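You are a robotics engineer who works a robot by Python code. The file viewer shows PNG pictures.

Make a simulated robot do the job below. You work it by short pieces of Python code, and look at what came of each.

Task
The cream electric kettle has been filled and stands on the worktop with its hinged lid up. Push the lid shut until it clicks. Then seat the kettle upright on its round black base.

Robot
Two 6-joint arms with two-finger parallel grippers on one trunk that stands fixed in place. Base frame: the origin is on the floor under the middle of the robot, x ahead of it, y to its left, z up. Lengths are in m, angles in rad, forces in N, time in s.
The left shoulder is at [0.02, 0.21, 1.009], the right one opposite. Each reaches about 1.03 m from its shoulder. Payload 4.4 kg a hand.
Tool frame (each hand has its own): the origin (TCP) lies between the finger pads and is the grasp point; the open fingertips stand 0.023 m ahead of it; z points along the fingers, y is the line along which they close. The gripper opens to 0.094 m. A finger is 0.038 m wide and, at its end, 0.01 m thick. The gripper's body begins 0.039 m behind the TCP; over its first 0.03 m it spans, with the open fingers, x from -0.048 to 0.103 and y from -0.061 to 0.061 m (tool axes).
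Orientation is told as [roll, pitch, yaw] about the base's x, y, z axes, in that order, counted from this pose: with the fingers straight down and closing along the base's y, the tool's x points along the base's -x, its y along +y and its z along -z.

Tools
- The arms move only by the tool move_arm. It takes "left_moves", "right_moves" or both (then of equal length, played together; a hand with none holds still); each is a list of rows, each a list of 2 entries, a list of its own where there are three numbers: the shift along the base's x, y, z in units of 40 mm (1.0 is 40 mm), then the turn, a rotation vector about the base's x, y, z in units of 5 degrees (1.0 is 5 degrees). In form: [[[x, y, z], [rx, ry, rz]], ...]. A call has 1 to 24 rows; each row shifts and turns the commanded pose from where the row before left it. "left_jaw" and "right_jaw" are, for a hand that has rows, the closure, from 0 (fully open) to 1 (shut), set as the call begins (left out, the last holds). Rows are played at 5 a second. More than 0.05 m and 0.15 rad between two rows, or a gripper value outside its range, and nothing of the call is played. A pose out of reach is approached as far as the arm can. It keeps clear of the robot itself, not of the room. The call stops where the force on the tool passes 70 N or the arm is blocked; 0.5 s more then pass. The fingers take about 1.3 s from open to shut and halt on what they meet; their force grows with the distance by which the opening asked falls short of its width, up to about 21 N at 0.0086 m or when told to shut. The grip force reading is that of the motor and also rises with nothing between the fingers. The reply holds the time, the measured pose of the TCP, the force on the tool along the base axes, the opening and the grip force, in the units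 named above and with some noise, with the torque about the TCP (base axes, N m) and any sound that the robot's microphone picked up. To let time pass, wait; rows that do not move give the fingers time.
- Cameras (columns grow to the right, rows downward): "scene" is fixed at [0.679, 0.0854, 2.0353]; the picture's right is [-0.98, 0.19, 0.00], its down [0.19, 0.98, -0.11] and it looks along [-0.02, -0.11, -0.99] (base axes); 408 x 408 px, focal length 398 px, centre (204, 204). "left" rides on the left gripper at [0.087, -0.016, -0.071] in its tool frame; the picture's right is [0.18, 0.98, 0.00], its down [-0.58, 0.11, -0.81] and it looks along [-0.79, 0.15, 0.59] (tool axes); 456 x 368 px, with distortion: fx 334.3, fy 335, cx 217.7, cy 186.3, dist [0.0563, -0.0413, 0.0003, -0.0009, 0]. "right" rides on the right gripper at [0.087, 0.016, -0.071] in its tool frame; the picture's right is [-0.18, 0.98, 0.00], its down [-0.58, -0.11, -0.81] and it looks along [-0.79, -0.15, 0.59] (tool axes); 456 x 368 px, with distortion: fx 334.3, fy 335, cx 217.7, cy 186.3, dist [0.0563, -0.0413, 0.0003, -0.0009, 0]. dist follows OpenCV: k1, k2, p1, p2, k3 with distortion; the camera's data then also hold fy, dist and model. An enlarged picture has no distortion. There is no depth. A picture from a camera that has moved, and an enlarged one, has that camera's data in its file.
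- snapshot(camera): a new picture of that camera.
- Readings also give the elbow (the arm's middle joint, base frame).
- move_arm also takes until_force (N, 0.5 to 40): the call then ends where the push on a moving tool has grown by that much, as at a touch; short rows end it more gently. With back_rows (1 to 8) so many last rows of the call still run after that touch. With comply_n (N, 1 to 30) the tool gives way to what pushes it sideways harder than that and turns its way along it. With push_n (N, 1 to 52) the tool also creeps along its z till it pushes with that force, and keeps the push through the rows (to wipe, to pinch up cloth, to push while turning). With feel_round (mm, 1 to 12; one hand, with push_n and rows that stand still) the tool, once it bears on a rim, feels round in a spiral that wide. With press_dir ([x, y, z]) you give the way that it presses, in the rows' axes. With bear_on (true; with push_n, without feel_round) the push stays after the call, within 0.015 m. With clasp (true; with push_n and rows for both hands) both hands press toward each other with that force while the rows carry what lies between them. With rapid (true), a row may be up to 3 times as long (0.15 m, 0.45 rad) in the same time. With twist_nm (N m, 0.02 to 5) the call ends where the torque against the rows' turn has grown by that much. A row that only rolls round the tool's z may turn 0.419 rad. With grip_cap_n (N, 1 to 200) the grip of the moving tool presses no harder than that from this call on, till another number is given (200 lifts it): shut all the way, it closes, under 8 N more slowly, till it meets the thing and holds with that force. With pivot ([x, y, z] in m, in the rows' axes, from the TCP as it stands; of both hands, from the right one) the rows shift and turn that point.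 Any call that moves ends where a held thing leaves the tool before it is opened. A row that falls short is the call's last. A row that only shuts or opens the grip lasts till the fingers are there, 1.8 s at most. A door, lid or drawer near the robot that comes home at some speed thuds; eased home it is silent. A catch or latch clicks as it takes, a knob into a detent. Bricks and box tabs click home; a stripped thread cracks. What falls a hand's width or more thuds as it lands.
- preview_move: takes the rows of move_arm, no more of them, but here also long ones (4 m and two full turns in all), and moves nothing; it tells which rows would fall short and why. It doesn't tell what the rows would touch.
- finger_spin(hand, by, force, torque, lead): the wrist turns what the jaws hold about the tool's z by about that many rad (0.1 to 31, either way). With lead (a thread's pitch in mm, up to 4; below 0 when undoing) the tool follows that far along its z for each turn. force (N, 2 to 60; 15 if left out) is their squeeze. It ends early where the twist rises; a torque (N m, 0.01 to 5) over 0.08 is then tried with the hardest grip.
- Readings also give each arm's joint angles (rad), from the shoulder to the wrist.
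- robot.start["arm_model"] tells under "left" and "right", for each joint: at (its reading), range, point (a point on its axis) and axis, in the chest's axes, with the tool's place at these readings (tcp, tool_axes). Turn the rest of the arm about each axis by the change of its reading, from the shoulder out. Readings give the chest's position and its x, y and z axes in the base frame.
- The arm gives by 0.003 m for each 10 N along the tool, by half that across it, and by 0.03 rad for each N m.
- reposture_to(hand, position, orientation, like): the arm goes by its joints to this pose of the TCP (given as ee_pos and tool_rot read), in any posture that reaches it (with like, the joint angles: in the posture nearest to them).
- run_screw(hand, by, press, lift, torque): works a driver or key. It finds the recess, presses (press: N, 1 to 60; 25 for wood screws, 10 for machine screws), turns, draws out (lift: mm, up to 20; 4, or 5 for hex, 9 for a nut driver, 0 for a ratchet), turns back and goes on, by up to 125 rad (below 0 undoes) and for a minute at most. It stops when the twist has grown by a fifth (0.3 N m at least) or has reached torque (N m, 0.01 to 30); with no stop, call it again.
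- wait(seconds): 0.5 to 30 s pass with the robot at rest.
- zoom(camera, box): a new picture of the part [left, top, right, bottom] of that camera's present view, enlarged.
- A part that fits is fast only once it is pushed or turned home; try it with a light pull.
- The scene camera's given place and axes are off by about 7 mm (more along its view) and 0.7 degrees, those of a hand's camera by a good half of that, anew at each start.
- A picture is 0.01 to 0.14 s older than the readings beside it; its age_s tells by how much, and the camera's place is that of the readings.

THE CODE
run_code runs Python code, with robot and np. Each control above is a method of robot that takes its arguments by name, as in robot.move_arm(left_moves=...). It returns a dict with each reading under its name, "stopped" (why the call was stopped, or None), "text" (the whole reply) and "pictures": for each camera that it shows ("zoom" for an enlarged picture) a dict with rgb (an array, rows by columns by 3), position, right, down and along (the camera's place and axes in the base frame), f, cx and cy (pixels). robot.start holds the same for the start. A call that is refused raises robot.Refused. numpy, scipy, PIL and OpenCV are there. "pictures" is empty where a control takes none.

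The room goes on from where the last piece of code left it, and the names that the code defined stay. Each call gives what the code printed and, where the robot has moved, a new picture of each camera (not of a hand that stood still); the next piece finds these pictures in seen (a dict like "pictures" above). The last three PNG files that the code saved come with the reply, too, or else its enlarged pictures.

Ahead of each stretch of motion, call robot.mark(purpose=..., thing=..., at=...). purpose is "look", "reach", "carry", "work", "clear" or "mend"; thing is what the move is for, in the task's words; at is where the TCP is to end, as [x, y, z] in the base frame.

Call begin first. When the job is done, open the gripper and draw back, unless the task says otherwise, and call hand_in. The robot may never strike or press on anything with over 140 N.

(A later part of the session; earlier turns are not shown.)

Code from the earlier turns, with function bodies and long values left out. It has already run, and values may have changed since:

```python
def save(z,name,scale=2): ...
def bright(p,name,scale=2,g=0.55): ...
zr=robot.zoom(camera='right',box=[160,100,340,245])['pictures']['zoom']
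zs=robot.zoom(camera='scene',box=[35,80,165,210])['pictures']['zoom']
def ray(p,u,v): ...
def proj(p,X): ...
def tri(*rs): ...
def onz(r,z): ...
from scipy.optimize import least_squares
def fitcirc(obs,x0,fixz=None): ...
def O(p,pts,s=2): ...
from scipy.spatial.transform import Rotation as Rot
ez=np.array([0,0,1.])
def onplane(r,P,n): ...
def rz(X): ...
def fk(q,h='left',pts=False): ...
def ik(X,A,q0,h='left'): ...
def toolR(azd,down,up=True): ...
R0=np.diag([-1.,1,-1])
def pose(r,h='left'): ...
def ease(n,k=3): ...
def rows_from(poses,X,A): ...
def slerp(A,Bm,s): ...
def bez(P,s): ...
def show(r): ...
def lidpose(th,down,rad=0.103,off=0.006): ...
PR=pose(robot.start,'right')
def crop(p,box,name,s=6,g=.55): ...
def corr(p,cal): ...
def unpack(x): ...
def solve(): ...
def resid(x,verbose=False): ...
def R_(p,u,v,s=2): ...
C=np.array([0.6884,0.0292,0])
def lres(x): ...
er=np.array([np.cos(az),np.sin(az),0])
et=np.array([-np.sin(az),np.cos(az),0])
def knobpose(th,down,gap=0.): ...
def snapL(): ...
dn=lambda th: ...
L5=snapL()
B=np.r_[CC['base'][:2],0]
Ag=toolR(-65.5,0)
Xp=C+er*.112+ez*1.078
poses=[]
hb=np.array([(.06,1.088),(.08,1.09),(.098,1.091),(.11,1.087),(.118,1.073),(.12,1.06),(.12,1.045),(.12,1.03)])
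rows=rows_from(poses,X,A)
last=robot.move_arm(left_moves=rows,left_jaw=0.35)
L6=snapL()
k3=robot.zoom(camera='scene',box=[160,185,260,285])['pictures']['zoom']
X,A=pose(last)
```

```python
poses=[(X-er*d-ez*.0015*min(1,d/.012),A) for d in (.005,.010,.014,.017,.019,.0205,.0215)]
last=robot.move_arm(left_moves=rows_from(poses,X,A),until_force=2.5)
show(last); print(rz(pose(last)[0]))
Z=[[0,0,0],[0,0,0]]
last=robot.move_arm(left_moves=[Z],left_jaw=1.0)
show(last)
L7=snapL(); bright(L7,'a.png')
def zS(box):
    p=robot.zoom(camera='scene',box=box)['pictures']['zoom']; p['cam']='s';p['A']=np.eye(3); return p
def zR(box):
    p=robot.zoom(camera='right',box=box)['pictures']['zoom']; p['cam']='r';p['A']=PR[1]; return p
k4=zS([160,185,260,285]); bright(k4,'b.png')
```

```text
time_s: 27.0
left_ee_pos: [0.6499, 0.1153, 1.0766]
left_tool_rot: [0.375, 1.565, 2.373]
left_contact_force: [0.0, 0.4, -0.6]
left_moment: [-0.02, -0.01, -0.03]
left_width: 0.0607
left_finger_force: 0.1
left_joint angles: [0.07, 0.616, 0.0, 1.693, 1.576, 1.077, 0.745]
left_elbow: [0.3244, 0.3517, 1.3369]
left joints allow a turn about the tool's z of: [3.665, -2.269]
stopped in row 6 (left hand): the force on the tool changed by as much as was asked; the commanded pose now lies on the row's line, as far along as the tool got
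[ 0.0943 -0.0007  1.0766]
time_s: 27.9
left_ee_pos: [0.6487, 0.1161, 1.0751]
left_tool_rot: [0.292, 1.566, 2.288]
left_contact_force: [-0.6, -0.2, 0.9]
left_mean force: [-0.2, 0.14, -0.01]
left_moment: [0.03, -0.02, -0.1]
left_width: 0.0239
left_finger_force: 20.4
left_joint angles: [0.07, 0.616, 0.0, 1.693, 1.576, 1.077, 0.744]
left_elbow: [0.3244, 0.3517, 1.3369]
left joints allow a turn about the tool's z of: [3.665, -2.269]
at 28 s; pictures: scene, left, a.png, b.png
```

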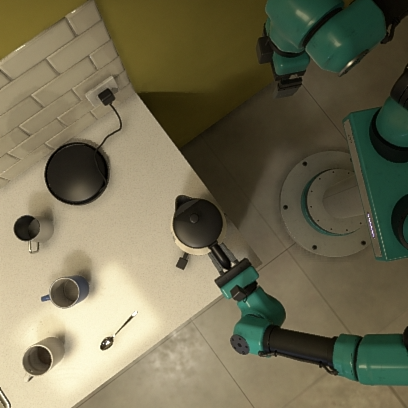

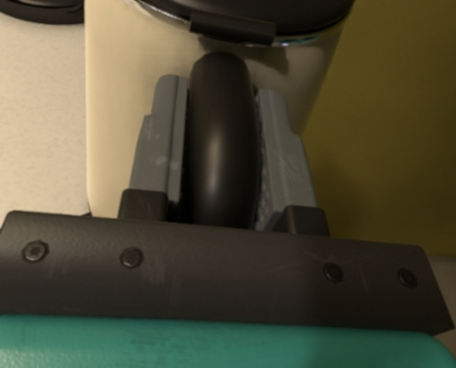

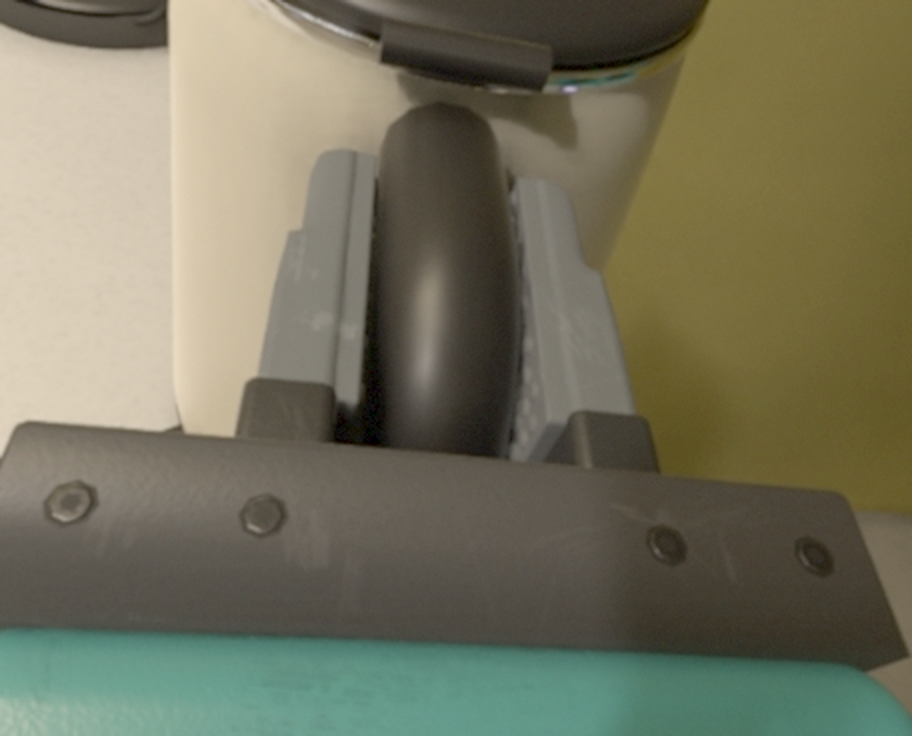

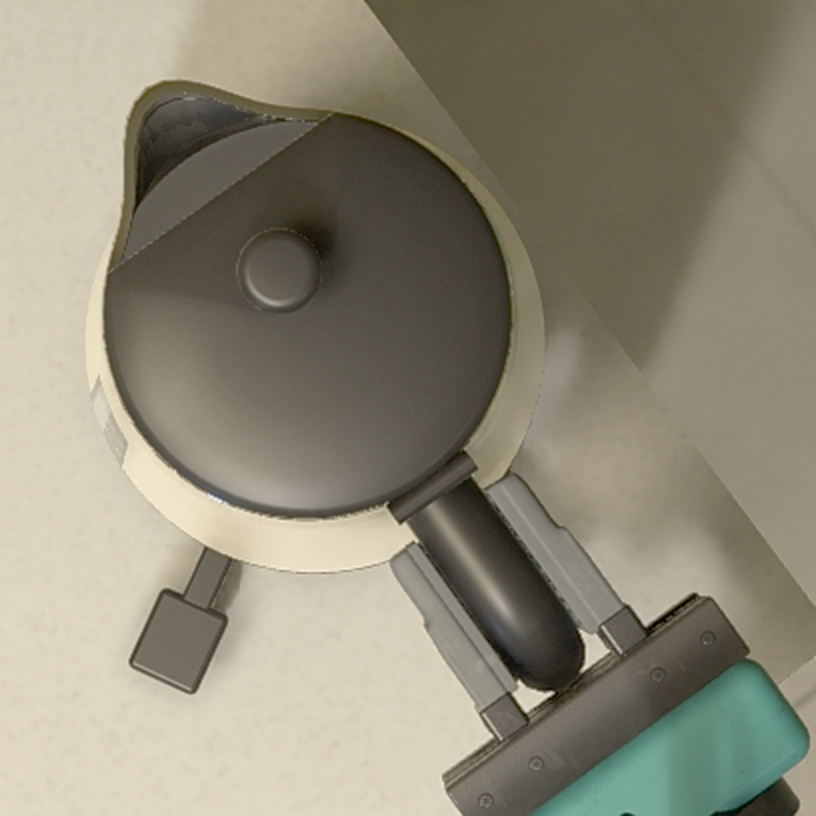

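```python
Xg,Agm=pose(last); Xg=np.array([0.6493,0.1157,1.0758])
azp=-45.
fp=toolR(azp,0)[:,2]
robot.mark(purpose='carry',thing='kettle',at=(B-fp*.095+ez*1.092).tolist())
def rel(d,rv,n,k=2):
    s=np.diff(np.r_[0,ease(n,k)]); return [[(np.array(d)*w/.04).tolist(),(np.array(rv)*w/5).tolist()] for w in s]
last=robot.move_arm(left_moves=rel(ez*.035,et*2.0,7)+[Z,Z])
show(last)
L8=snapL(); bright(L8,'a.png')
k5=zS([160,185,260,285]); bright(k5,'b.png')
r5=zR([300,0,456,126]); bright(r5,'c.png')
print(pose(last)[1])
```

```text
time_s: 29.8
left_ee_pos: [0.6499, 0.1156, 1.108]
left_tool_rot: [-3.041, 1.56, -1.035]
left_contact_force: [0.5, -0.7, -13.0]
left_mean force: [0.43, -0.22, -12.49]
left_moment: [0.64, 0.25, 0.01]
left_width: 0.0239
left_finger_force: 20.9
left_joint angles: [0.052, 0.571, 0.0, 1.682, 1.574, 1.07, 0.798]
left_elbow: [0.3067, 0.3514, 1.3535]
left joints allow a turn about the tool's z of: [3.665, -2.094]
[[-0.0055 -0.9068  0.4216]
 [ 0.0093 -0.4216 -0.9067]
 [ 0.9999 -0.0011  0.0107]]
at 30 s; pictures: scene, left, a.png, b.png, c.png
```

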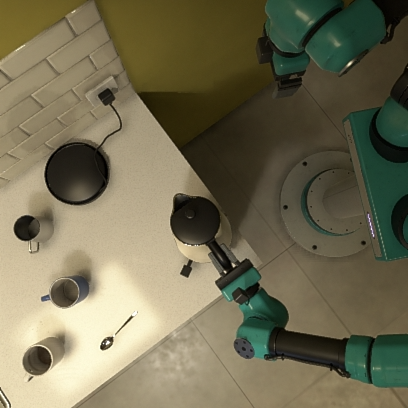

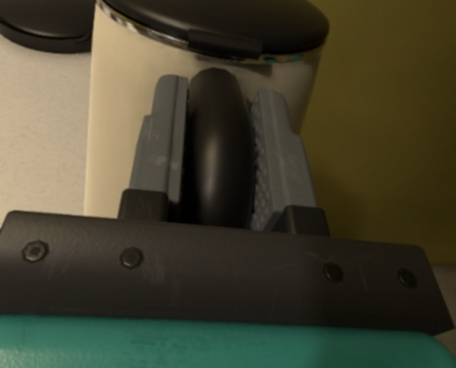

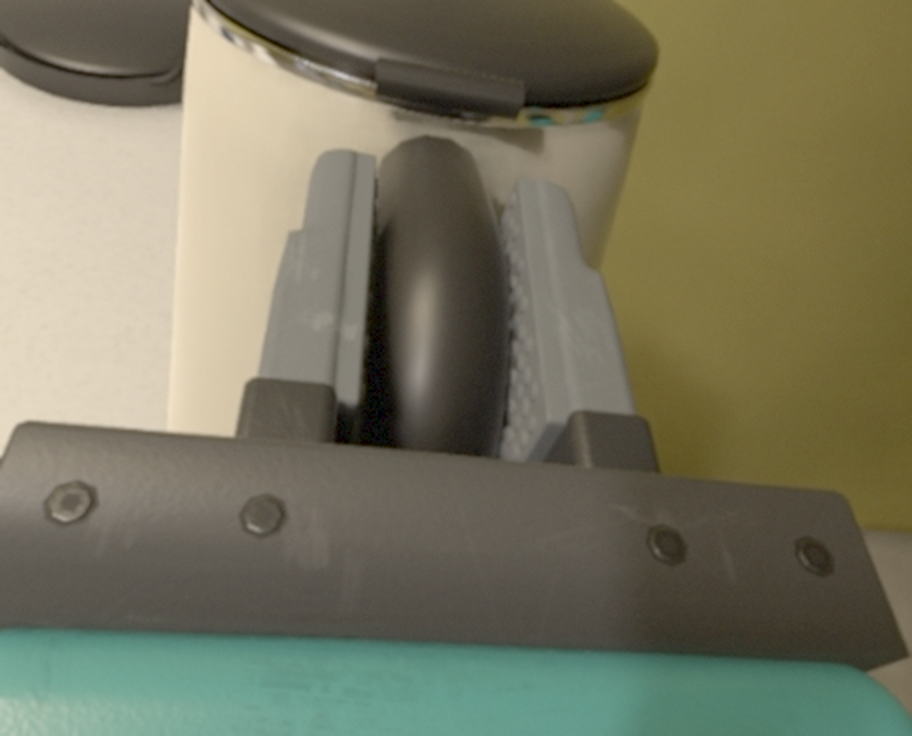

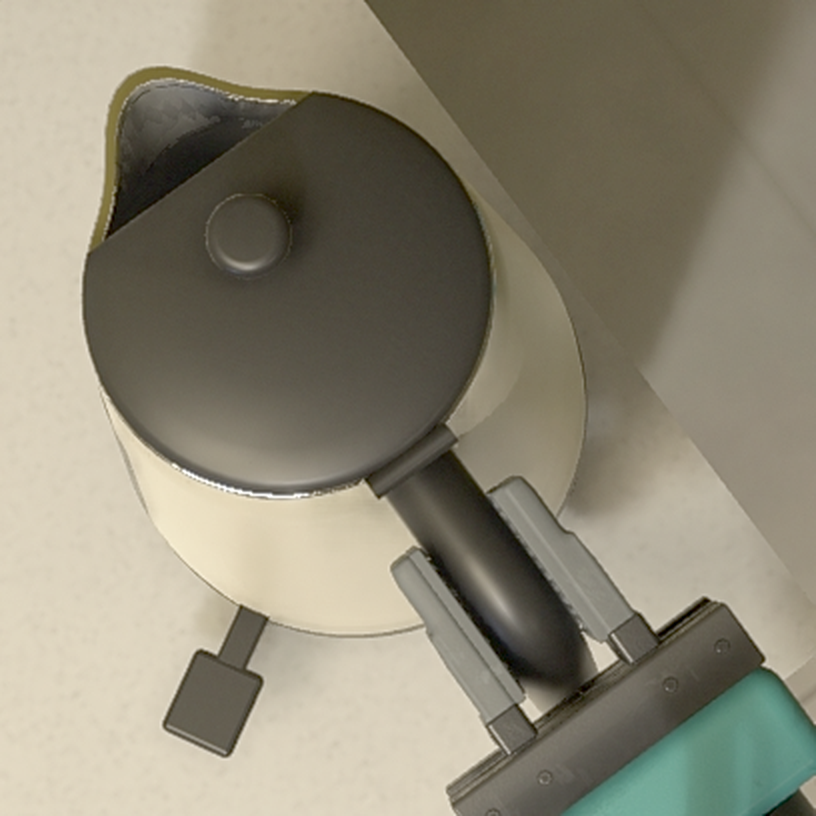

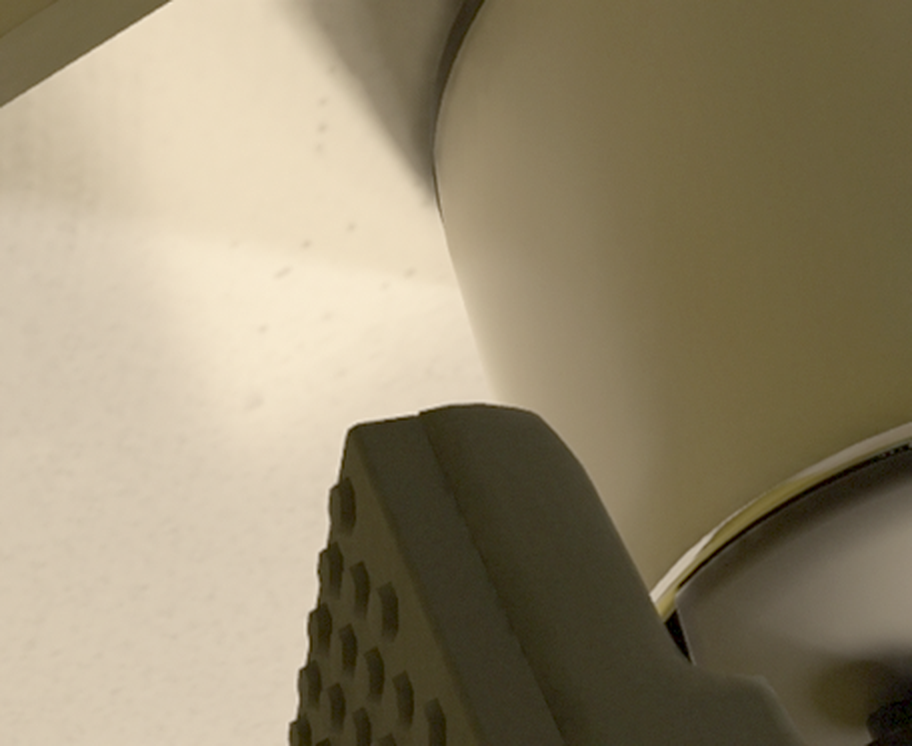

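```python
P7=(Xg,Agm); P8=pose(last)
h1=tri(R_(k4,394,512),R_(L7,382,43));h2=tri(R_(k4,470,460),R_(L7,548,68));print(h1,h2)
KP={'h1':h1[0],'h2':h2[0],'knob':onz(R_(k4,278,270),1.132),'s1':onz(R_(k4,129,662),.9365),'s2':onz(R_(k4,194,694),.9365),'c1':onz(R_(k4,109,272),1.108),'c2':onz(R_(k4,334,113),1.108)}
ob=[('h1',k5,374,486),('h2',k5,452,432),('knob',k5,248,236),('s1',k5,163,725),('s2',k5,229,758),('c1',k5,89,254),('c2',k5,312,92),('h1',L8,376,78),('h2',L8,523,98)]
def fitpose(ob,x0):
    def f(x):
        Rm=Rot.from_rotvec(x[3:]).as_matrix(); out=[]
        for k,p,u,v in ob:
            o,d=R_(p,u,v); Y=Rm@(KP[k]-Xg)+Xg+x[:3]; out+=list(np.cross(Y-o,d))
        return out
    s=least_squares(f,x0); return s.x,np.abs(s.fun).max()
xk,e=fitpose(ob,np.zeros(6)); print(xk,e,np.degrees([xk[3:]@er,xk[3:]@et,xk[5]]))
Rk=Rot.from_rotvec(xk[3:]).as_matrix(); TK=lambda P:Rk@(P-Xg)+Xg+xk[:3]
print('front edge',rz(TK(C-er*.076+ez*.911)),'rear',rz(TK(C+er*.076+ez*.911)))
for r_,z_ in [(.07,1.086),(.10,1.086),(.118,1.07),(.132,1.046)]:
    P=C+er*r_+ez*z_; print(Agm.T@(P-Xg),P8[1].T@(TK(P)-P8[0]))
w=robot.wait(seconds=1.0); show(w)
bright(robot.snapshot(camera='scene')['pictures']['scene'],'a.png')
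```

```text
(array([0.6758, 0.0896, 1.1046]), [0.0006, 0.0006]) (array([0.6507, 0.0791, 1.106 ]), [0.0005, 0.0005])
[ 0.0017 -0.0037  0.0301  0.1667  0.0733  0.0124] 0.0008550499785904457 [ -0.1375 -10.4341   0.7091]
front edge [-0.0474 -0.0024  0.9128] rear [ 0.1021 -0.0005  0.9404]
[0.0103 0.0002 0.0249] [0.0031 0.0007 0.0302]
[ 0.0102  0.0003 -0.0051] [0.0088 0.0009 0.0007]
[-0.0059  0.0003 -0.023 ] [-0.0034  0.0009 -0.02  ]
[-0.03    0.0003 -0.0369] [-0.0243  0.001  -0.0384]
time_s: 30.8
left_ee_pos: [0.65, 0.1157, 1.108]
left_tool_rot: [-3.063, 1.558, -1.058]
left_contact_force: [0.6, -0.8, -12.3]
left_mean force: [0.42, -0.22, -12.37]
left_moment: [0.58, 0.22, 0.06]
left_width: 0.0242
left_finger_force: 20.9
left_joint angles: [0.052, 0.571, 0.0, 1.682, 1.576, 1.072, 0.798]
left_elbow: [0.3052, 0.3519, 1.3518]
at 31 s; pictures: scene, a.png
```

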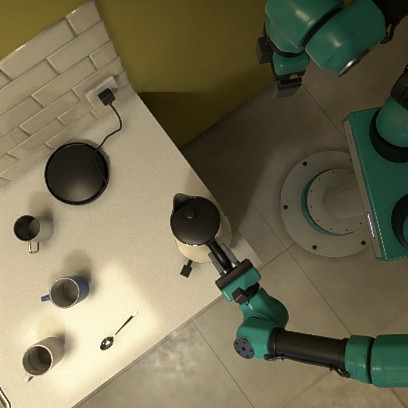

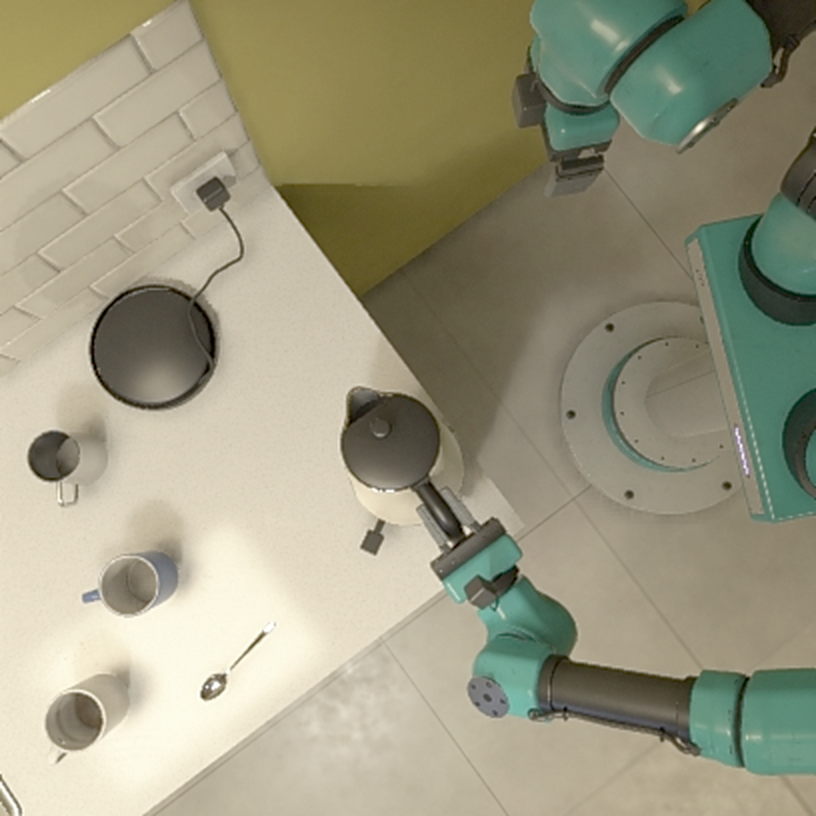

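```python
last=w
def sideR(azd,down):
    a=np.radians(azd);d=np.radians(down)
    f=np.array([np.cos(a),np.sin(a),0]); z=f*np.cos(d)-ez*np.sin(d); x=np.array([np.sin(a),-np.cos(a),0])
    return np.c_[x,np.cross(z,x),z]
Kc=C+er*.0697+et*.025+ez*.955      # contact point on the upright kettle
corner=np.array([.018,0,.023])
Ar=sideR(10,15)
Xr_c=TK(Kc)-Ar@corner
Xr_pre=Xr_c+er*.012-Ar[:,2]*.03
print(Xr_c,Xr_pre)
XR,AR=pose(last,'right')
posesR=[(bez([XR,[0.47,-0.12,1.24],Xr_pre-Ar[:,2]*.10,Xr_pre],s),slerp(AR,Ar,s)) for s in ease(19,3)]
rowsR=rows_from(posesR,XR,AR)
print(max(np.linalg.norm(r[1])*np.pi/36 for r in rowsR),max(np.linalg.norm(r[0])*.04 for r in rowsR))
q=np.array(last['right_joint angles'])
for Y,Am in posesR:
    q,e=ik(Y,Am,q,'right'); P=fk(q,'right',True)[2]; print(q.round(2),round(e,4),Y.round(3),'elb',P[3].round(2),'wr',P[5].round(2))
print('left',[p.round(2) for p in fk(last['left_joint angles'],'left',True)[2]])
print(robot.preview_move(right_moves=rowsR)['text'])
# later carry
ql=np.array(last['left_joint angles']); XL,AL=pose(last)
gl=Rk.T@(XL-Xg-xk[:3])+Xg; GL=Rk.T@AL
for s in np.linspace(0,1,6):
    Rz=Rot.from_euler('z',18*s,degrees=True).as_matrix(); Cc=C+(B-C)*s+ez*(.05 if s<1 else .018)
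    Yl=Rz@(gl-C)+Cc; Am=sideR(10+13*s,15); Yr=Rz@(Kc-C)+Cc-Am@corner
    ql,e1=ik(Yl,Rz@GL,ql); q,e2=ik(Yr,Am,q,'right'); print(ql.round(2),round(e1,4),q.round(2),round(e2,4),fk(q,'right',True)[2][3].round(2),(Yr+Am@[.087,.016,-.071]).round(3))
print('plug',tri(R_(zr,152,472),R_(zs,424,130)),tri(R_(zr,160,378),R_(zs,474,147)))
```

```text
[0.6048 0.1126 0.9884] [0.5712 0.1185 0.9961]
0.12955143044175477 0.038347384033523356
[-0.49  0.15  0.    1.56 -0.33  1.6   0.49] 0.0 [ 0.482 -0.214  1.333] elb [ 0.12 -0.32  1.46] wr [ 0.48 -0.21  1.51]
[-0.52  0.14  0.    1.61 -0.37  1.55  0.48] 0.0 [ 0.481 -0.204  1.323] elb [ 0.11 -0.32  1.46] wr [ 0.47 -0.2   1.5 ]
[-0.56  0.13  0.    1.7  -0.43  1.46  0.48] 0.0 [ 0.479 -0.188  1.307] elb [ 0.11 -0.32  1.46] wr [ 0.46 -0.17  1.48]
[-0.6   0.13  0.    1.81 -0.51  1.35  0.49] 0.0 [ 0.478 -0.165  1.284] elb [ 0.1  -0.31  1.46] wr [ 0.44 -0.14  1.46]
[-0.65  0.14  0.    1.92 -0.61  1.24  0.52] 0.0 [ 0.478 -0.14   1.26 ] elb [ 0.1  -0.31  1.46] wr [ 0.43 -0.11  1.43]
[-0.69  0.16  0.    2.02 -0.73  1.14  0.58] 0.0 [ 0.478 -0.114  1.234] elb [ 0.11 -0.3   1.46] wr [ 0.42 -0.08  1.4 ]
[-0.72  0.19  0.    2.11 -0.86  1.04  0.65] 0.0 [ 0.479 -0.087  1.207] elb [ 0.12 -0.29  1.46] wr [ 0.4  -0.05  1.36]
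[-0.74  0.23  0.    2.19 -1.02  0.97  0.75] 0.0 [ 0.481 -0.06   1.18 ] elb [ 0.13 -0.27  1.46] wr [ 0.39 -0.02  1.33]
[-0.75  0.28  0.    2.26 -1.21  0.91  0.86] 0.0 [ 0.484 -0.033  1.153] elb [ 0.15 -0.25  1.46] wr [0.38 0.   1.29]
[-0.74  0.35  0.    2.31 -1.42  0.89  0.98] 0.0 [ 0.489 -0.006  1.127] elb [ 0.17 -0.23  1.46] wr [0.37 0.03 1.26]
[-0.73  0.42  0.    2.34 -1.63  0.89  1.1 ] 0.0 [0.495 0.019 1.102] elb [ 0.19 -0.21  1.45] wr [0.37 0.05 1.22]
[-0.72  0.49  0.    2.35 -1.83  0.92  1.18] 0.0 [0.502 0.042 1.078] elb [ 0.21 -0.19  1.44] wr [0.36 0.07 1.19]
[-0.69  0.57  0.    2.35 -2.    0.97  1.24] 0.0 [0.511 0.063 1.057] elb [ 0.24 -0.17  1.42] wr [0.36 0.08 1.15]
[-0.67  0.64  0.    2.34 -2.17  1.03  1.27] 0.0 [0.521 0.081 1.037] elb [ 0.27 -0.15  1.41] wr [0.37 0.09 1.12]
[-0.63  0.7   0.    2.32 -2.31  1.09  1.26] 0.0 [0.533 0.097 1.021] elb [ 0.29 -0.14  1.39] wr [0.37 0.1  1.09]
[-0.59  0.76  0.    2.29 -2.46  1.14  1.24] 0.0 [0.547 0.109 1.008] elb [ 0.31 -0.13  1.37] wr [0.38 0.1  1.07]
[-0.56  0.79  0.    2.26 -2.57  1.16  1.2 ] 0.0 [0.558 0.115 1.001] elb [ 0.33 -0.13  1.36] wr [0.39 0.09 1.05]
[-0.53  0.81  0.    2.24 -2.64  1.18  1.18] 0.0 [0.567 0.118 0.997] elb [ 0.34 -0.14  1.35] wr [0.4  0.09 1.05]
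[-0.52  0.82  0.    2.23 -2.68  1.18  1.16] 0.0 [0.571 0.118 0.996] elb [ 0.34 -0.14  1.34] wr [0.4  0.09 1.04]
left [array([0.02, 0.15, 0.84]), array([0.02, 0.21, 1.01]), array([0.1 , 0.25, 1.12]), array([0.31, 0.35, 1.35]), array([0.42, 0.34, 1.31]), array([0.58, 0.27, 1.11]), array([0.6 , 0.21, 1.11])]
every row is in reach
[0.08 0.59 0.   1.68 1.69 1.24 0.72] 0.0 [-0.45  0.79  0.    2.15 -2.73  1.08  1.13] 0.0 [ 0.35 -0.17  1.34] [ 0.555 -0.002  1.014]
[0.01 0.69 0.   1.55 1.78 1.13 0.73] 0.0 [-0.32  0.78  0.    2.05 -2.86  0.94  1.11] 0.0063 [ 0.36 -0.21  1.33] [ 0.617 -0.052  1.014]
[-0.06  0.79  0.    1.38  1.85  1.02  0.74] 0.0 [-0.24  0.79  0.    1.91 -2.86  0.79  1.04] 0.0257 [ 0.37 -0.23  1.32] [ 0.68  -0.102  1.014]
[-0.12  0.91  0.    1.17  1.88  0.9   0.79] 0.0 [-0.16  0.81  0.    1.75 -2.86  0.6   0.97] 0.042 [ 0.38 -0.26  1.3 ] [ 0.742 -0.152  1.014]
[-0.18  1.05  0.    0.9   1.87  0.77  0.88] 0.0 [-0.09  0.86  0.    1.54 -2.86  0.4   0.9 ] 0.0549 [ 0.4  -0.27  1.28] [ 0.805 -0.202  1.014]
[-0.23  1.29  0.    0.5   1.76  0.63  1.06] 0.0 [-0.01  0.98  0.    1.28 -2.86  0.19  0.83] 0.0683 [ 0.43 -0.29  1.22] [ 0.869 -0.252  0.982]
plug (array([ 0.8643, -0.3326,  1.0583]), [0.0056, 0.0056]) (array([ 0.8504, -0.3303,  1.0289]), [0.0026, 0.0026])
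at 31 s; pictures: scene
```

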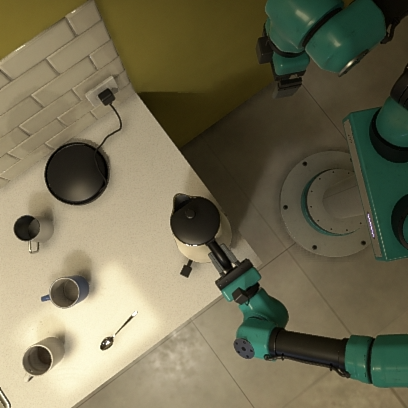

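```python
Kc=C+er*.0692+et*.025+ez*.96
Ar=sideR(10,12)
Xr_c=TK(Kc)-Ar@corner
Xr_pre=Xr_c+er*.012-Ar[:,2]*.03
qc,e=ik(Xr_c,Ar,[-.45,.79,0,2.15,.4,-1.1,-2.0],'right'); print(qc,e)
q=qc.copy(); ql=np.array(last['left_joint angles'])
for s in np.linspace(0,1,6):
    Rz=Rot.from_euler('z',19*s,degrees=True).as_matrix(); Cc=C+(B-C)*s+ez*(.05 if s<1 else .018)
    Yl=Rz@(gl-C)+Cc; Am=sideR(10+12*s,12); Yr=Rz@(Kc-C)+Cc-Am@corner
    ql,e1=ik(Yl,Rz@GL,ql); q,e2=ik(Yr,Am,q,'right'); print(ql.round(2),round(e1,4),q.round(2),round(e2,4),fk(q,'right',True)[2][5].round(2),(Yr+Am@[.087,.016,-.071]).round(3))
Xr0=Xr_pre-Ar[:,2]*.06+ez*.01-np.array([0,.015,0])
q1,e=ik(Xr0,Ar,qc,'right'); q0=np.array(last['right_joint angles']); print(Xr0,q1,e)
for s in np.linspace(0,1,11):
    Y,Am,P=fk(q0+(q1-q0)*s,'right',True); print(Y.round(3),'cam',(Y+Am@[.1,.016,-.071]).round(3),'wr',P[5].round(2))
```

```text
[-0.7046  0.8691  0.      1.9479  0.6941 -1.0558 -2.1398] 7.907782600207202e-15
[0.08 0.59 0.   1.68 1.69 1.24 0.72] 0.0 [-0.69  0.81  0.    1.95  0.69 -1.01 -2.17] 0.0 [0.44 0.07 1.05] [ 0.555 -0.003  1.014]
[0.01 0.69 0.   1.55 1.78 1.13 0.72] 0.0 [-0.55  0.8   0.    1.91  0.52 -0.91 -2.15] 0.0 [0.5  0.01 1.05] [ 0.617 -0.053  1.014]
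[-0.06  0.79  0.    1.39  1.85  1.02  0.74] 0.0 [-0.42  0.8   0.    1.83  0.35 -0.79 -2.1 ] 0.0 [ 0.56 -0.04  1.05] [ 0.679 -0.103  1.014]
[-0.12  0.91  0.    1.18  1.9   0.9   0.77] 0.0 [-0.31  0.82  0.    1.71  0.15 -0.67 -2.01] 0.0 [ 0.62 -0.1   1.05] [ 0.741 -0.153  1.014]
[-0.18  1.05  0.    0.92  1.89  0.76  0.85] 0.0 [-0.21  0.87  0.    1.57 -0.08 -0.55 -1.86] 0.0 [ 0.68 -0.15  1.05] [ 0.804 -0.203  1.014]
[-0.23  1.28  0.    0.52  1.8   0.62  1.02] 0.0 [-0.1   0.98  0.    1.39 -0.39 -0.5  -1.63] 0.0 [ 0.74 -0.21  1.02] [ 0.867 -0.253  0.982]
[0.5134 0.0919 1.0207] [-0.8205  0.747   0.      2.1761  0.7817 -1.1551 -2.0859] 7.858247547606868e-09
[ 0.483 -0.22   1.339] cam [ 0.383 -0.204  1.41 ] wr [ 0.48 -0.22  1.52]
[ 0.516 -0.143  1.294] cam [ 0.41  -0.17   1.352] wr [ 0.5  -0.17  1.47]
[ 0.538 -0.069  1.253] cam [ 0.436 -0.13   1.289] wr [ 0.51 -0.13  1.42]
[ 0.551 -0.002  1.217] cam [ 0.46  -0.086  1.228] wr [ 0.51 -0.09  1.37]
[0.558 0.053 1.184] cam [ 0.48  -0.042  1.17 ] wr [ 0.5  -0.05  1.32]
[0.561 0.096 1.153] cam [ 0.496 -0.004  1.12 ] wr [ 0.49 -0.02  1.27]
[0.561 0.123 1.122] cam [0.507 0.021 1.077] wr [0.47 0.01 1.22]
[0.558 0.135 1.092] cam [0.512 0.03  1.045] wr [0.44 0.03 1.17]
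[0.549 0.132 1.063] cam [0.507 0.023 1.023] wr [0.41 0.05 1.13]
[0.535 0.117 1.038] cam [0.49  0.004 1.014] wr [0.38 0.06 1.09]
[0.513 0.092 1.021] cam [ 0.459 -0.019  1.02 ] wr [0.34 0.06 1.06]
at 31 s; pictures: none, as the robot has not moved
```

```python
def handpts(Y,Am,w=.094):
    P=[(x,s*(w/2+.012),z) for x in(-.019,.019) for s in(-1,1) for z in(.023,-.01)]+[(x,y,z) for x in(-.03,0,.03) for y in(-.045,0,.045) for z in(-.039,)]+[(x,y,z) for x in(-.04,0,.04) for y in(-.061,0,.061) for z in(-.06,-.085,-.11)]+[(.103,y,z) for y in(-.03,.03) for z in(-.055,-.09)]
    return Y+np.array(P)@Am.T
LP=handpts(XL,AL,.024)
def clear(Y,Am,w):
    P=handpts(Y,Am,w); Q=(P-Xg-xk[:3])@Rk+Xg-C
    return np.linalg.norm(P[:,None]-LP[None],axis=2).min().round(3),(np.hypot(Q[:,0],Q[:,1])-(.078-.1*(Q[:,2]-.915))).min().round(3),P[:,2].min().round(3)
Xr0=np.array([.475,0.0,1.08])
q1,e=ik(Xr0,Ar,qc,'right'); print(q1,e)
for s in np.linspace(0,1,11):
    Y,Am,P=fk(q0+(q1-q0)*s,'right',True); print(Y.round(3),clear(Y,Am,.094),P[5].round(2))
for s in np.linspace(0,1,6):
    Y=bez([Xr0,Xr_pre-Ar[:,2]*.07-np.array([0,.01,0]),Xr_pre],s); print(Y.round(3),clear(Y,Ar,.094*(1-s)))
print(clear(Xr_c,Ar,0))
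eul=Rot.from_matrix(Ar@R0.T).as_euler('xyz'); print(eul)
```

```text
[-0.7754  0.477   0.      2.3807  0.7557 -1.1002 -2.1273] 8.709010168521382e-14
[ 0.483 -0.22   1.339] (np.float64(0.338), np.float64(0.203), np.float64(1.316)) [ 0.48 -0.22  1.52]
[ 0.507 -0.153  1.297] (np.float64(0.267), np.float64(0.171), np.float64(1.264)) [ 0.49 -0.18  1.47]
[ 0.521 -0.09   1.26 ] (np.float64(0.207), np.float64(0.131), np.float64(1.222)) [ 0.49 -0.15  1.42]
[ 0.528 -0.033  1.229] (np.float64(0.159), np.float64(0.075), np.float64(1.191)) [ 0.48 -0.12  1.38]
[0.53  0.012 1.202] (np.float64(0.112), np.float64(0.051), np.float64(1.17)) [ 0.47 -0.09  1.33]
[0.529 0.044 1.177] (np.float64(0.083), np.float64(0.052), np.float64(1.129)) [ 0.45 -0.07  1.29]
[0.527 0.062 1.153] (np.float64(0.069), np.float64(0.051), np.float64(1.092)) [ 0.43 -0.05  1.25]
[0.521 0.066 1.13 ] (np.float64(0.071), np.float64(0.056), np.float64(1.066)) [ 0.4  -0.04  1.21]
[0.512 0.055 1.108] (np.float64(0.08), np.float64(0.068), np.float64(1.045)) [ 0.37 -0.03  1.17]
[0.497 0.032 1.091] (np.float64(0.104), np.float64(0.091), np.float64(1.025)) [ 0.34 -0.03  1.14]
[0.475 0.    1.08 ] (np.float64(0.137), np.float64(0.126), np.float64(1.018)) [ 0.3  -0.03  1.12]
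[0.475 0.    1.08 ] (np.float64(0.137), np.float64(0.126), np.float64(1.018))
[0.488 0.035 1.055] (np.float64(0.1), np.float64(0.105), np.float64(1.002))
[0.504 0.064 1.035] (np.float64(0.068), np.float64(0.087), np.float64(0.987))
[0.523 0.088 1.018] (np.float64(0.045), np.float64(0.068), np.float64(0.971))
[0.546 0.105 1.006] (np.float64(0.047), np.float64(0.048), np.float64(0.959))
[0.571 0.117 0.998] (np.float64(0.036), np.float64(0.029), np.float64(0.951))
(np.float64(0.017), np.float64(-0.002), np.float64(0.945))
[-1.3614  0.      1.7453]
at 31 s; pictures: none, as the robot has not moved
```

```python
robot.mark(purpose='reach',thing='kettle body',at=Xr_c.tolist())
last=robot.reposture_to(hand='right',position=Xr0.tolist(),orientation=eul.tolist(),like=q1.tolist())
print(last['text'])
XR,AR=pose(last,'right')
if last['stopped'] is None and last['right_joint angles'][5]<0:
    posesR=[(bez([XR,Xr_pre-Ar[:,2]*.07-np.array([0,.01,0]),Xr_pre],s),Ar) for s in ease(9,2)]
    last=robot.move_arm(right_moves=rows_from(posesR,XR,Ar),right_jaw=1.0)
    print(last['text'])
def snapR():
    p=robot.snapshot(camera='right')['pictures']['right']; p['cam']='r'; p['A']=pose(last,'right')[1]; return p
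R9=snapR(); bright(R9,'a.png')
k6=zS([160,185,280,305]); bright(k6,'b.png')
L9=snapL(); bright(L9,'c.png')
```

```text
time_s: 35.8
left_ee_pos: [0.6499, 0.1157, 1.1081]
left_tool_rot: [-3.079, 1.556, -1.074]
left_contact_force: [0.1, -0.1, -10.7]
left_moment: [0.51, 0.22, 0.03]
left_width: 0.0242
left_finger_force: 20.9
left_joint angles: [0.054, 0.571, 0.0, 1.682, 1.576, 1.073, 0.796]
left_elbow: [0.3052, 0.3519, 1.3518]
right_ee_pos: [0.4753, 0.0, 1.0801]
right_tool_rot: [-1.358, -0.002, 1.743]
right_contact_force: [-0.9, -0.4, 0.2]
right_moment: [0.02, -0.01, 0.0]
right_width: 0.0939
right_finger_force: 0.0
right_joint angles: [-0.773, 0.471, 0.0, 2.381, 0.757, -1.094, -2.129]
right_elbow: [0.1962, -0.1829, 1.4419]
chest position: [0.0003, -0.0013, 1.0094]
chest axes: [[1.0, 0.0, -0.0001], [0.0, 1.0, 0.0], [0.0001, 0.0, 1.0]]
time_s: 37.9
left_ee_pos: [0.6499, 0.1157, 1.1081]
left_tool_rot: [-3.101, 1.554, -1.098]
left_contact_force: [-0.4, -0.1, -11.0]
left_moment: [0.53, 0.28, 0.01]
left_width: 0.0242
left_finger_force: 21.2
left_joint angles: [0.054, 0.571, 0.0, 1.682, 1.578, 1.073, 0.796]
left_elbow: [0.3052, 0.3519, 1.3518]
right_ee_pos: [0.5713, 0.1175, 1.0006]
right_tool_rot: [-1.362, -0.001, 1.739]
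right_contact_force: [0.7, -0.9, 0.3]
right_moment: [0.01, 0.01, 0.01]
right_width: 0.0002
right_finger_force: 16.4
right_joint angles: [-0.761, 0.841, 0.0, 2.012, 0.745, -1.096, -2.128]
right_elbow: [0.2937, -0.0594, 1.3629]
right joints allow a turn about the tool's z of: [5.061, -0.873]
chest position: [0.0003, -0.0013, 1.0094]
chest axes: [[1.0, 0.0, -0.0001], [0.0, 1.0, 0.0], [0.0001, 0.0, 1.0]]
at 38 s; pictures: scene, right, a.png, b.png, c.png
```

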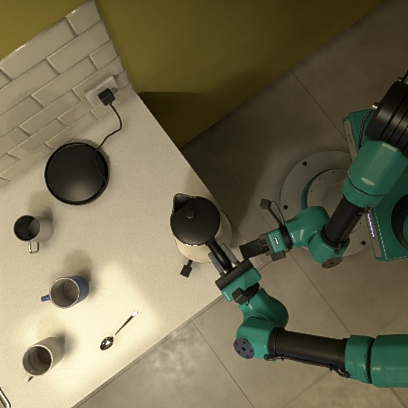

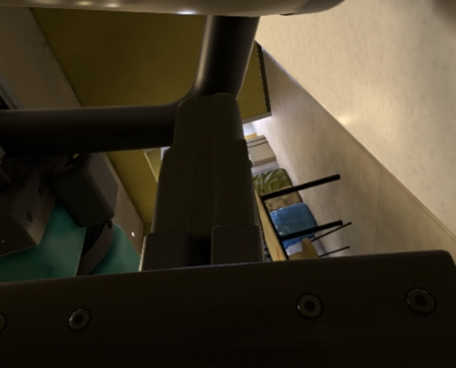

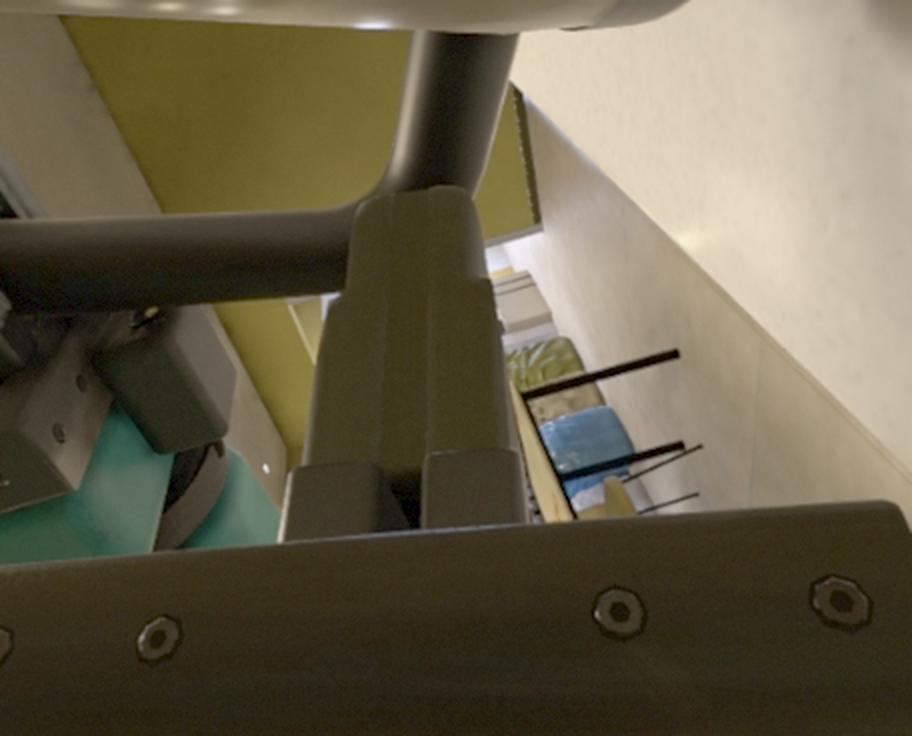

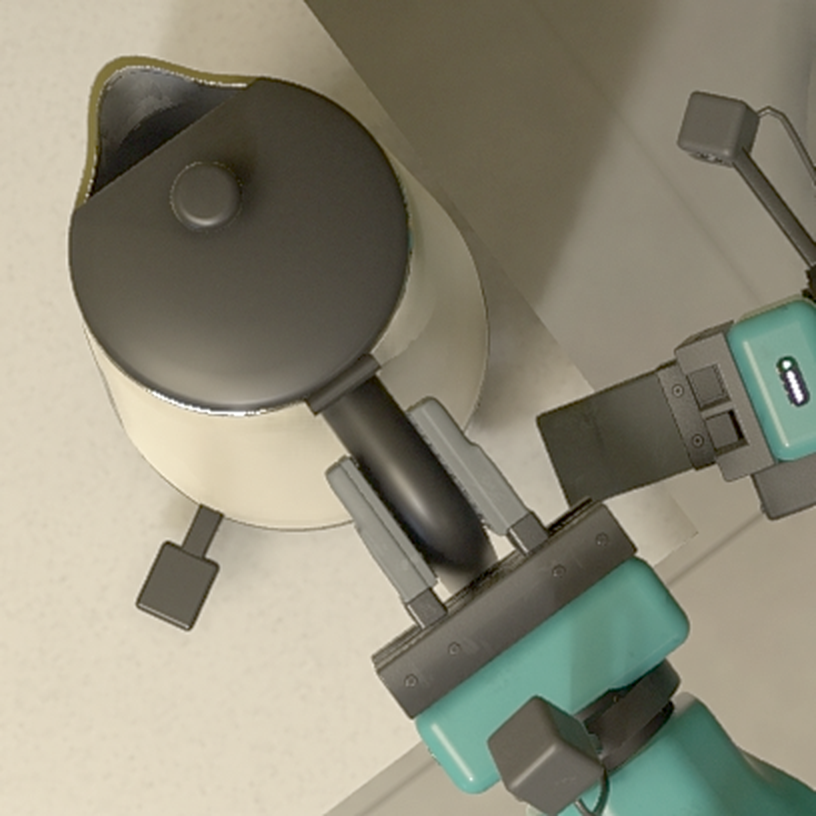

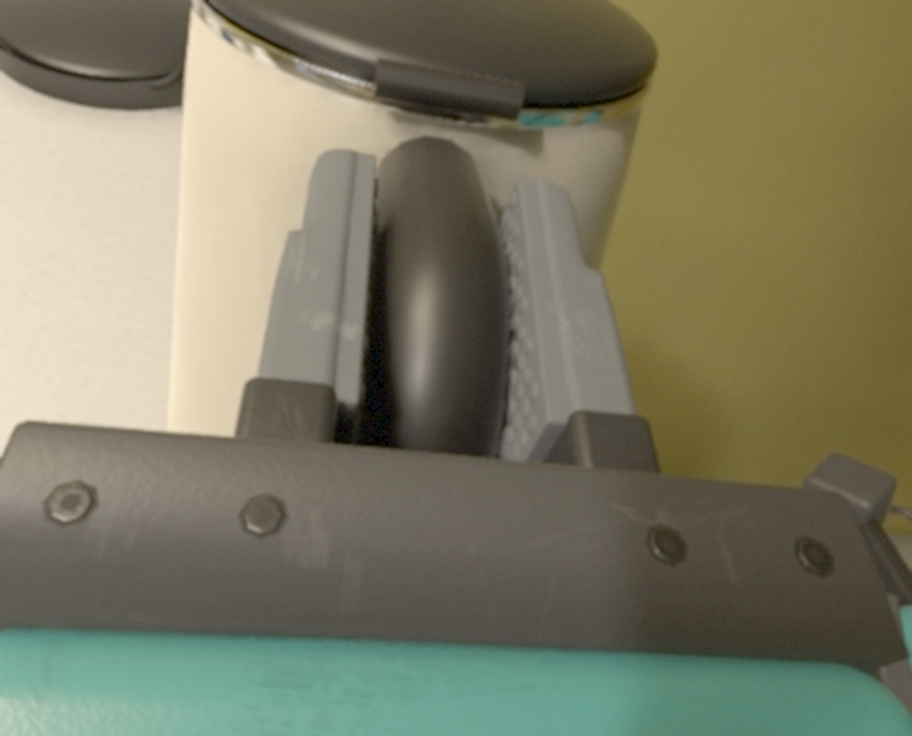

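```python
iK=lambda P:Rk.T@(P-Xg-xk[:3])+Xg
for uv in [(465,35),(445,140),(330,250),(200,258),(20,266)]:
    print(uv,rz(iK(onplane(R_(R9,*uv),TK(C+ez),Rk@et))))
Kc=C+er*.0686+et*.027+ez*.959
Ar=sideR(14,12)
Xr_c=TK(Kc)-Ar@corner
XR,AR=pose(last,'right')
Xm=Xr_c+er*.008
posesR=[(XR+(Xm-XR)*s,slerp(AR,Ar,s)) for s in (.2,.4,.6,.8,1.)]+[(Xm-er*d,Ar) for d in (.003,.005,.0065,.008,.0095,.011,.0125,.014)]
last=robot.move_arm(right_moves=rows_from(posesR,XR,AR),until_force=3)
print(last['text'])
XR,AR=pose(last,'right'); print(rz(iK(XR+AR@corner)))
R10=snapR(); bright(R10,'a.png')
k7=zS([160,185,260,285]); bright(k7,'b.png')
```

```text
(465, 35) [ 0.0778 -0.      0.9434]
(445, 140) [ 0.0997 -0.      0.9489]
(330, 250) [ 0.1241 -0.      0.98  ]
(200, 258) [ 0.1222 -0.      1.0119]
(20, 266) [ 0.1191 -0.      1.0527]
time_s: 40.8
left_ee_pos: [0.6501, 0.1158, 1.108]
left_tool_rot: [3.104, 1.549, -1.173]
left_contact_force: [-0.7, 0.4, -6.4]
left_moment: [-0.04, 0.01, -0.03]
left_width: 0.0242
left_finger_force: 20.8
left_joint angles: [0.054, 0.574, 0.0, 1.682, 1.585, 1.077, 0.791]
left_elbow: [0.3073, 0.3492, 1.3508]
right_ee_pos: [0.6017, 0.1067, 0.9878]
right_tool_rot: [-1.359, 0.0, 1.817]
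right_contact_force: [-0.6, -0.5, -0.2]
right_moment: [0.04, 0.01, -0.01]
right_width: 0.0002
right_finger_force: 16.4
right_joint angles: [-0.686, 0.855, 0.0, 1.997, 0.592, -1.042, -2.091]
right_elbow: [0.3137, -0.0771, 1.3502]
right joints allow a turn about the tool's z of: [5.061, -0.873]
chest position: [0.0003, -0.0013, 1.0094]
chest axes: [[1.0, 0.0, -0.0001], [0.0, 1.0, 0.0], [0.0001, 0.0, 1.0]]
stopped in row 11 (right hand): the force on the tool changed by as much as was asked; the commanded pose now lies on the row's line, as far along as the tool got
[0.067  0.0284 0.9561]
at 41 s; pictures: scene, right, left, a.png, b.png
```

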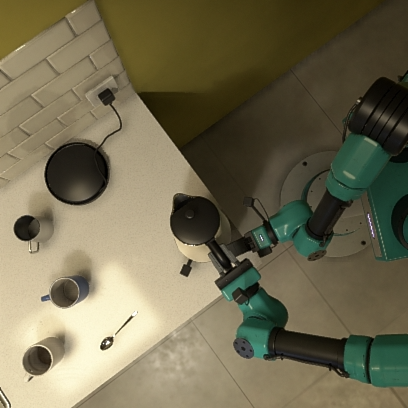

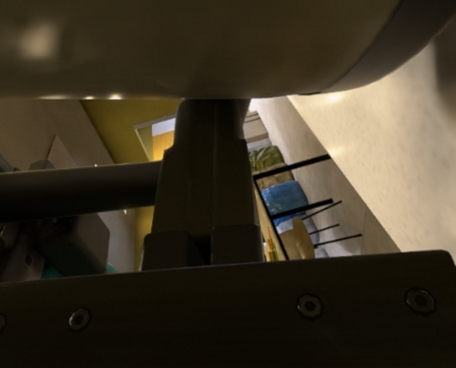

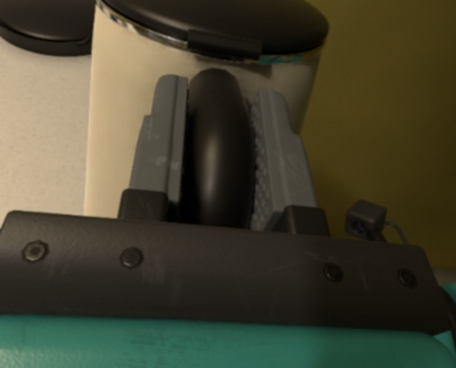

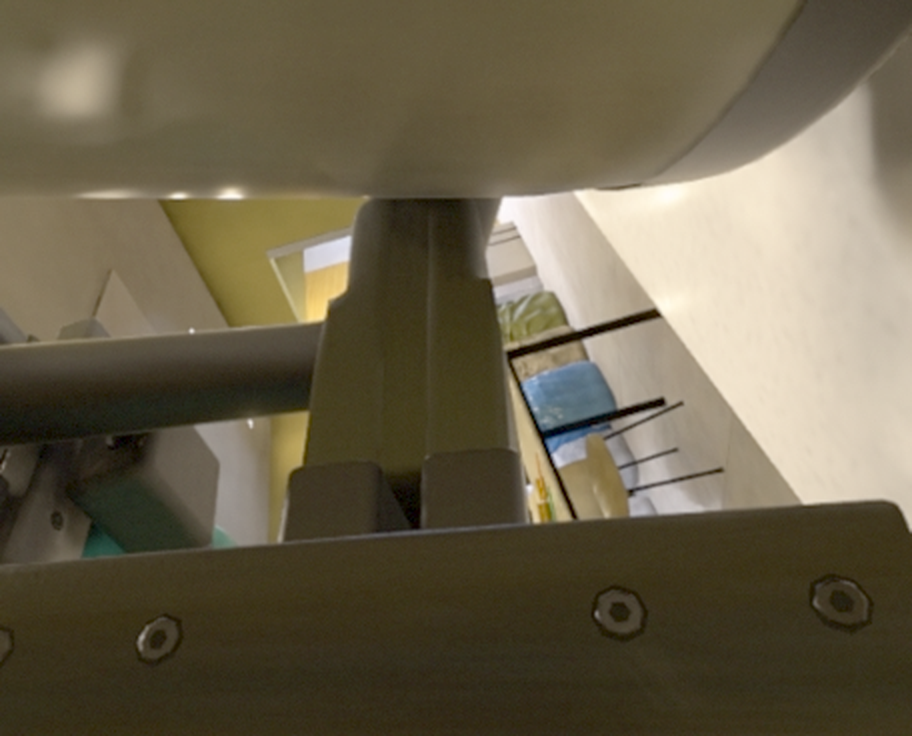

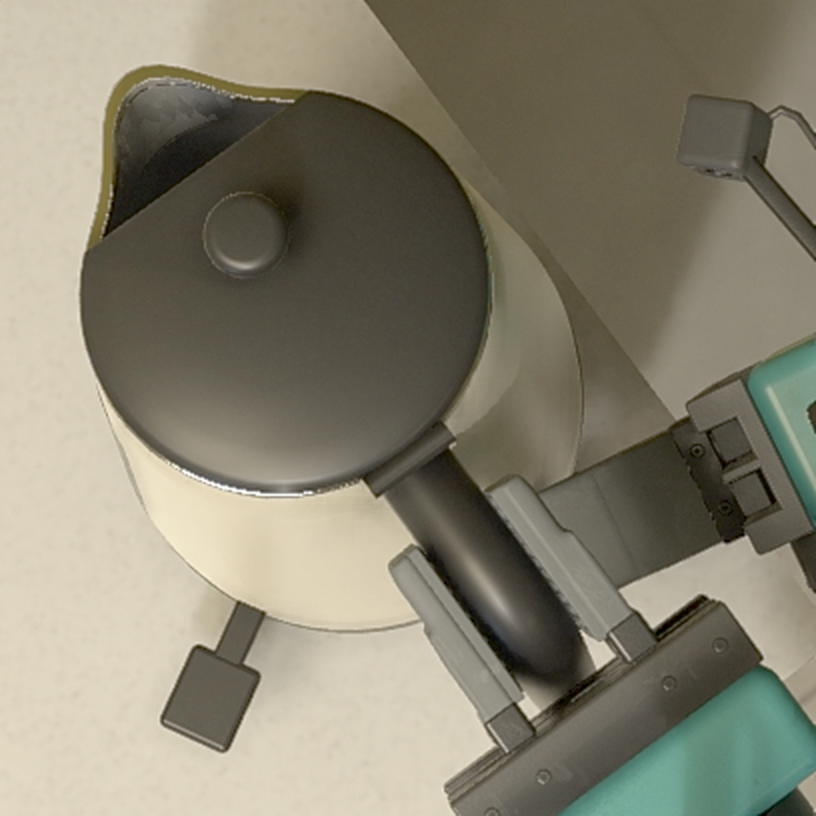

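```python
XL,AL=pose(last); XR,AR=pose(last,'right')
Pc=XR+AR@corner
pl=[];pr=[]
for s in ease(9,2):
    Rm=Rot.from_rotvec(et*np.radians(10.4)*s).as_matrix(); k=min(1,s*3)
    pl.append((XL+ez*(.015*s+.0012*k),Rm@AL))
    pr.append((XL+Rm@(Pc-XL-er*.004*k)+ez*.015*s-AR@corner,AR))
fp=toolR(-46.5,0)[:,2]
robot.mark(purpose='carry',thing='kettle',at=(B-fp*.098+ez*1.095).tolist())
last=robot.move_arm(left_moves=rows_from(pl,XL,AL),right_moves=rows_from(pr,XR,AR))
print(last['text'])
R11=snapR(); bright(R11,'a.png')
k8=zS([160,185,260,285]); bright(k8,'b.png')
L11=snapL(); bright(L11,'c.png')
```

```text
time_s: 43.0
left_ee_pos: [0.6509, 0.113, 1.1197]
left_tool_rot: [-3.118, 1.389, -1.107]
left_contact_force: [5.2, -6.5, -15.4]
left_moment: [0.36, -0.01, 0.25]
left_width: 0.0242
left_finger_force: 21.1
left_joint angles: [0.073, 0.602, 0.0, 1.689, 1.71, 1.21, 0.696]
left_elbow: [0.3154, 0.3553, 1.3424]
right_ee_pos: [0.6121, 0.0856, 1.0091]
right_tool_rot: [-1.357, 0.002, 1.827]
right_contact_force: [-4.6, 6.2, 0.7]
right_moment: [0.03, 0.01, 0.1]
right_width: 0.0002
right_finger_force: 16.5
right_joint angles: [-0.653, 0.798, 0.0, 2.007, 0.565, -0.991, -2.11]
right_elbow: [0.3087, -0.1046, 1.3655]
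left joints allow a turn about the tool's z of: [3.665, -2.269]
right joints allow a turn about the tool's z of: [5.061, -0.873]
chest position: [0.0004, -0.0013, 1.0094]
chest axes: [[1.0, 0.0, -0.0002], [0.0, 1.0, 0.0], [0.0002, 0.0, 1.0]]
at 43 s; pictures: scene, right, left, a.png, b.png, c.png
```

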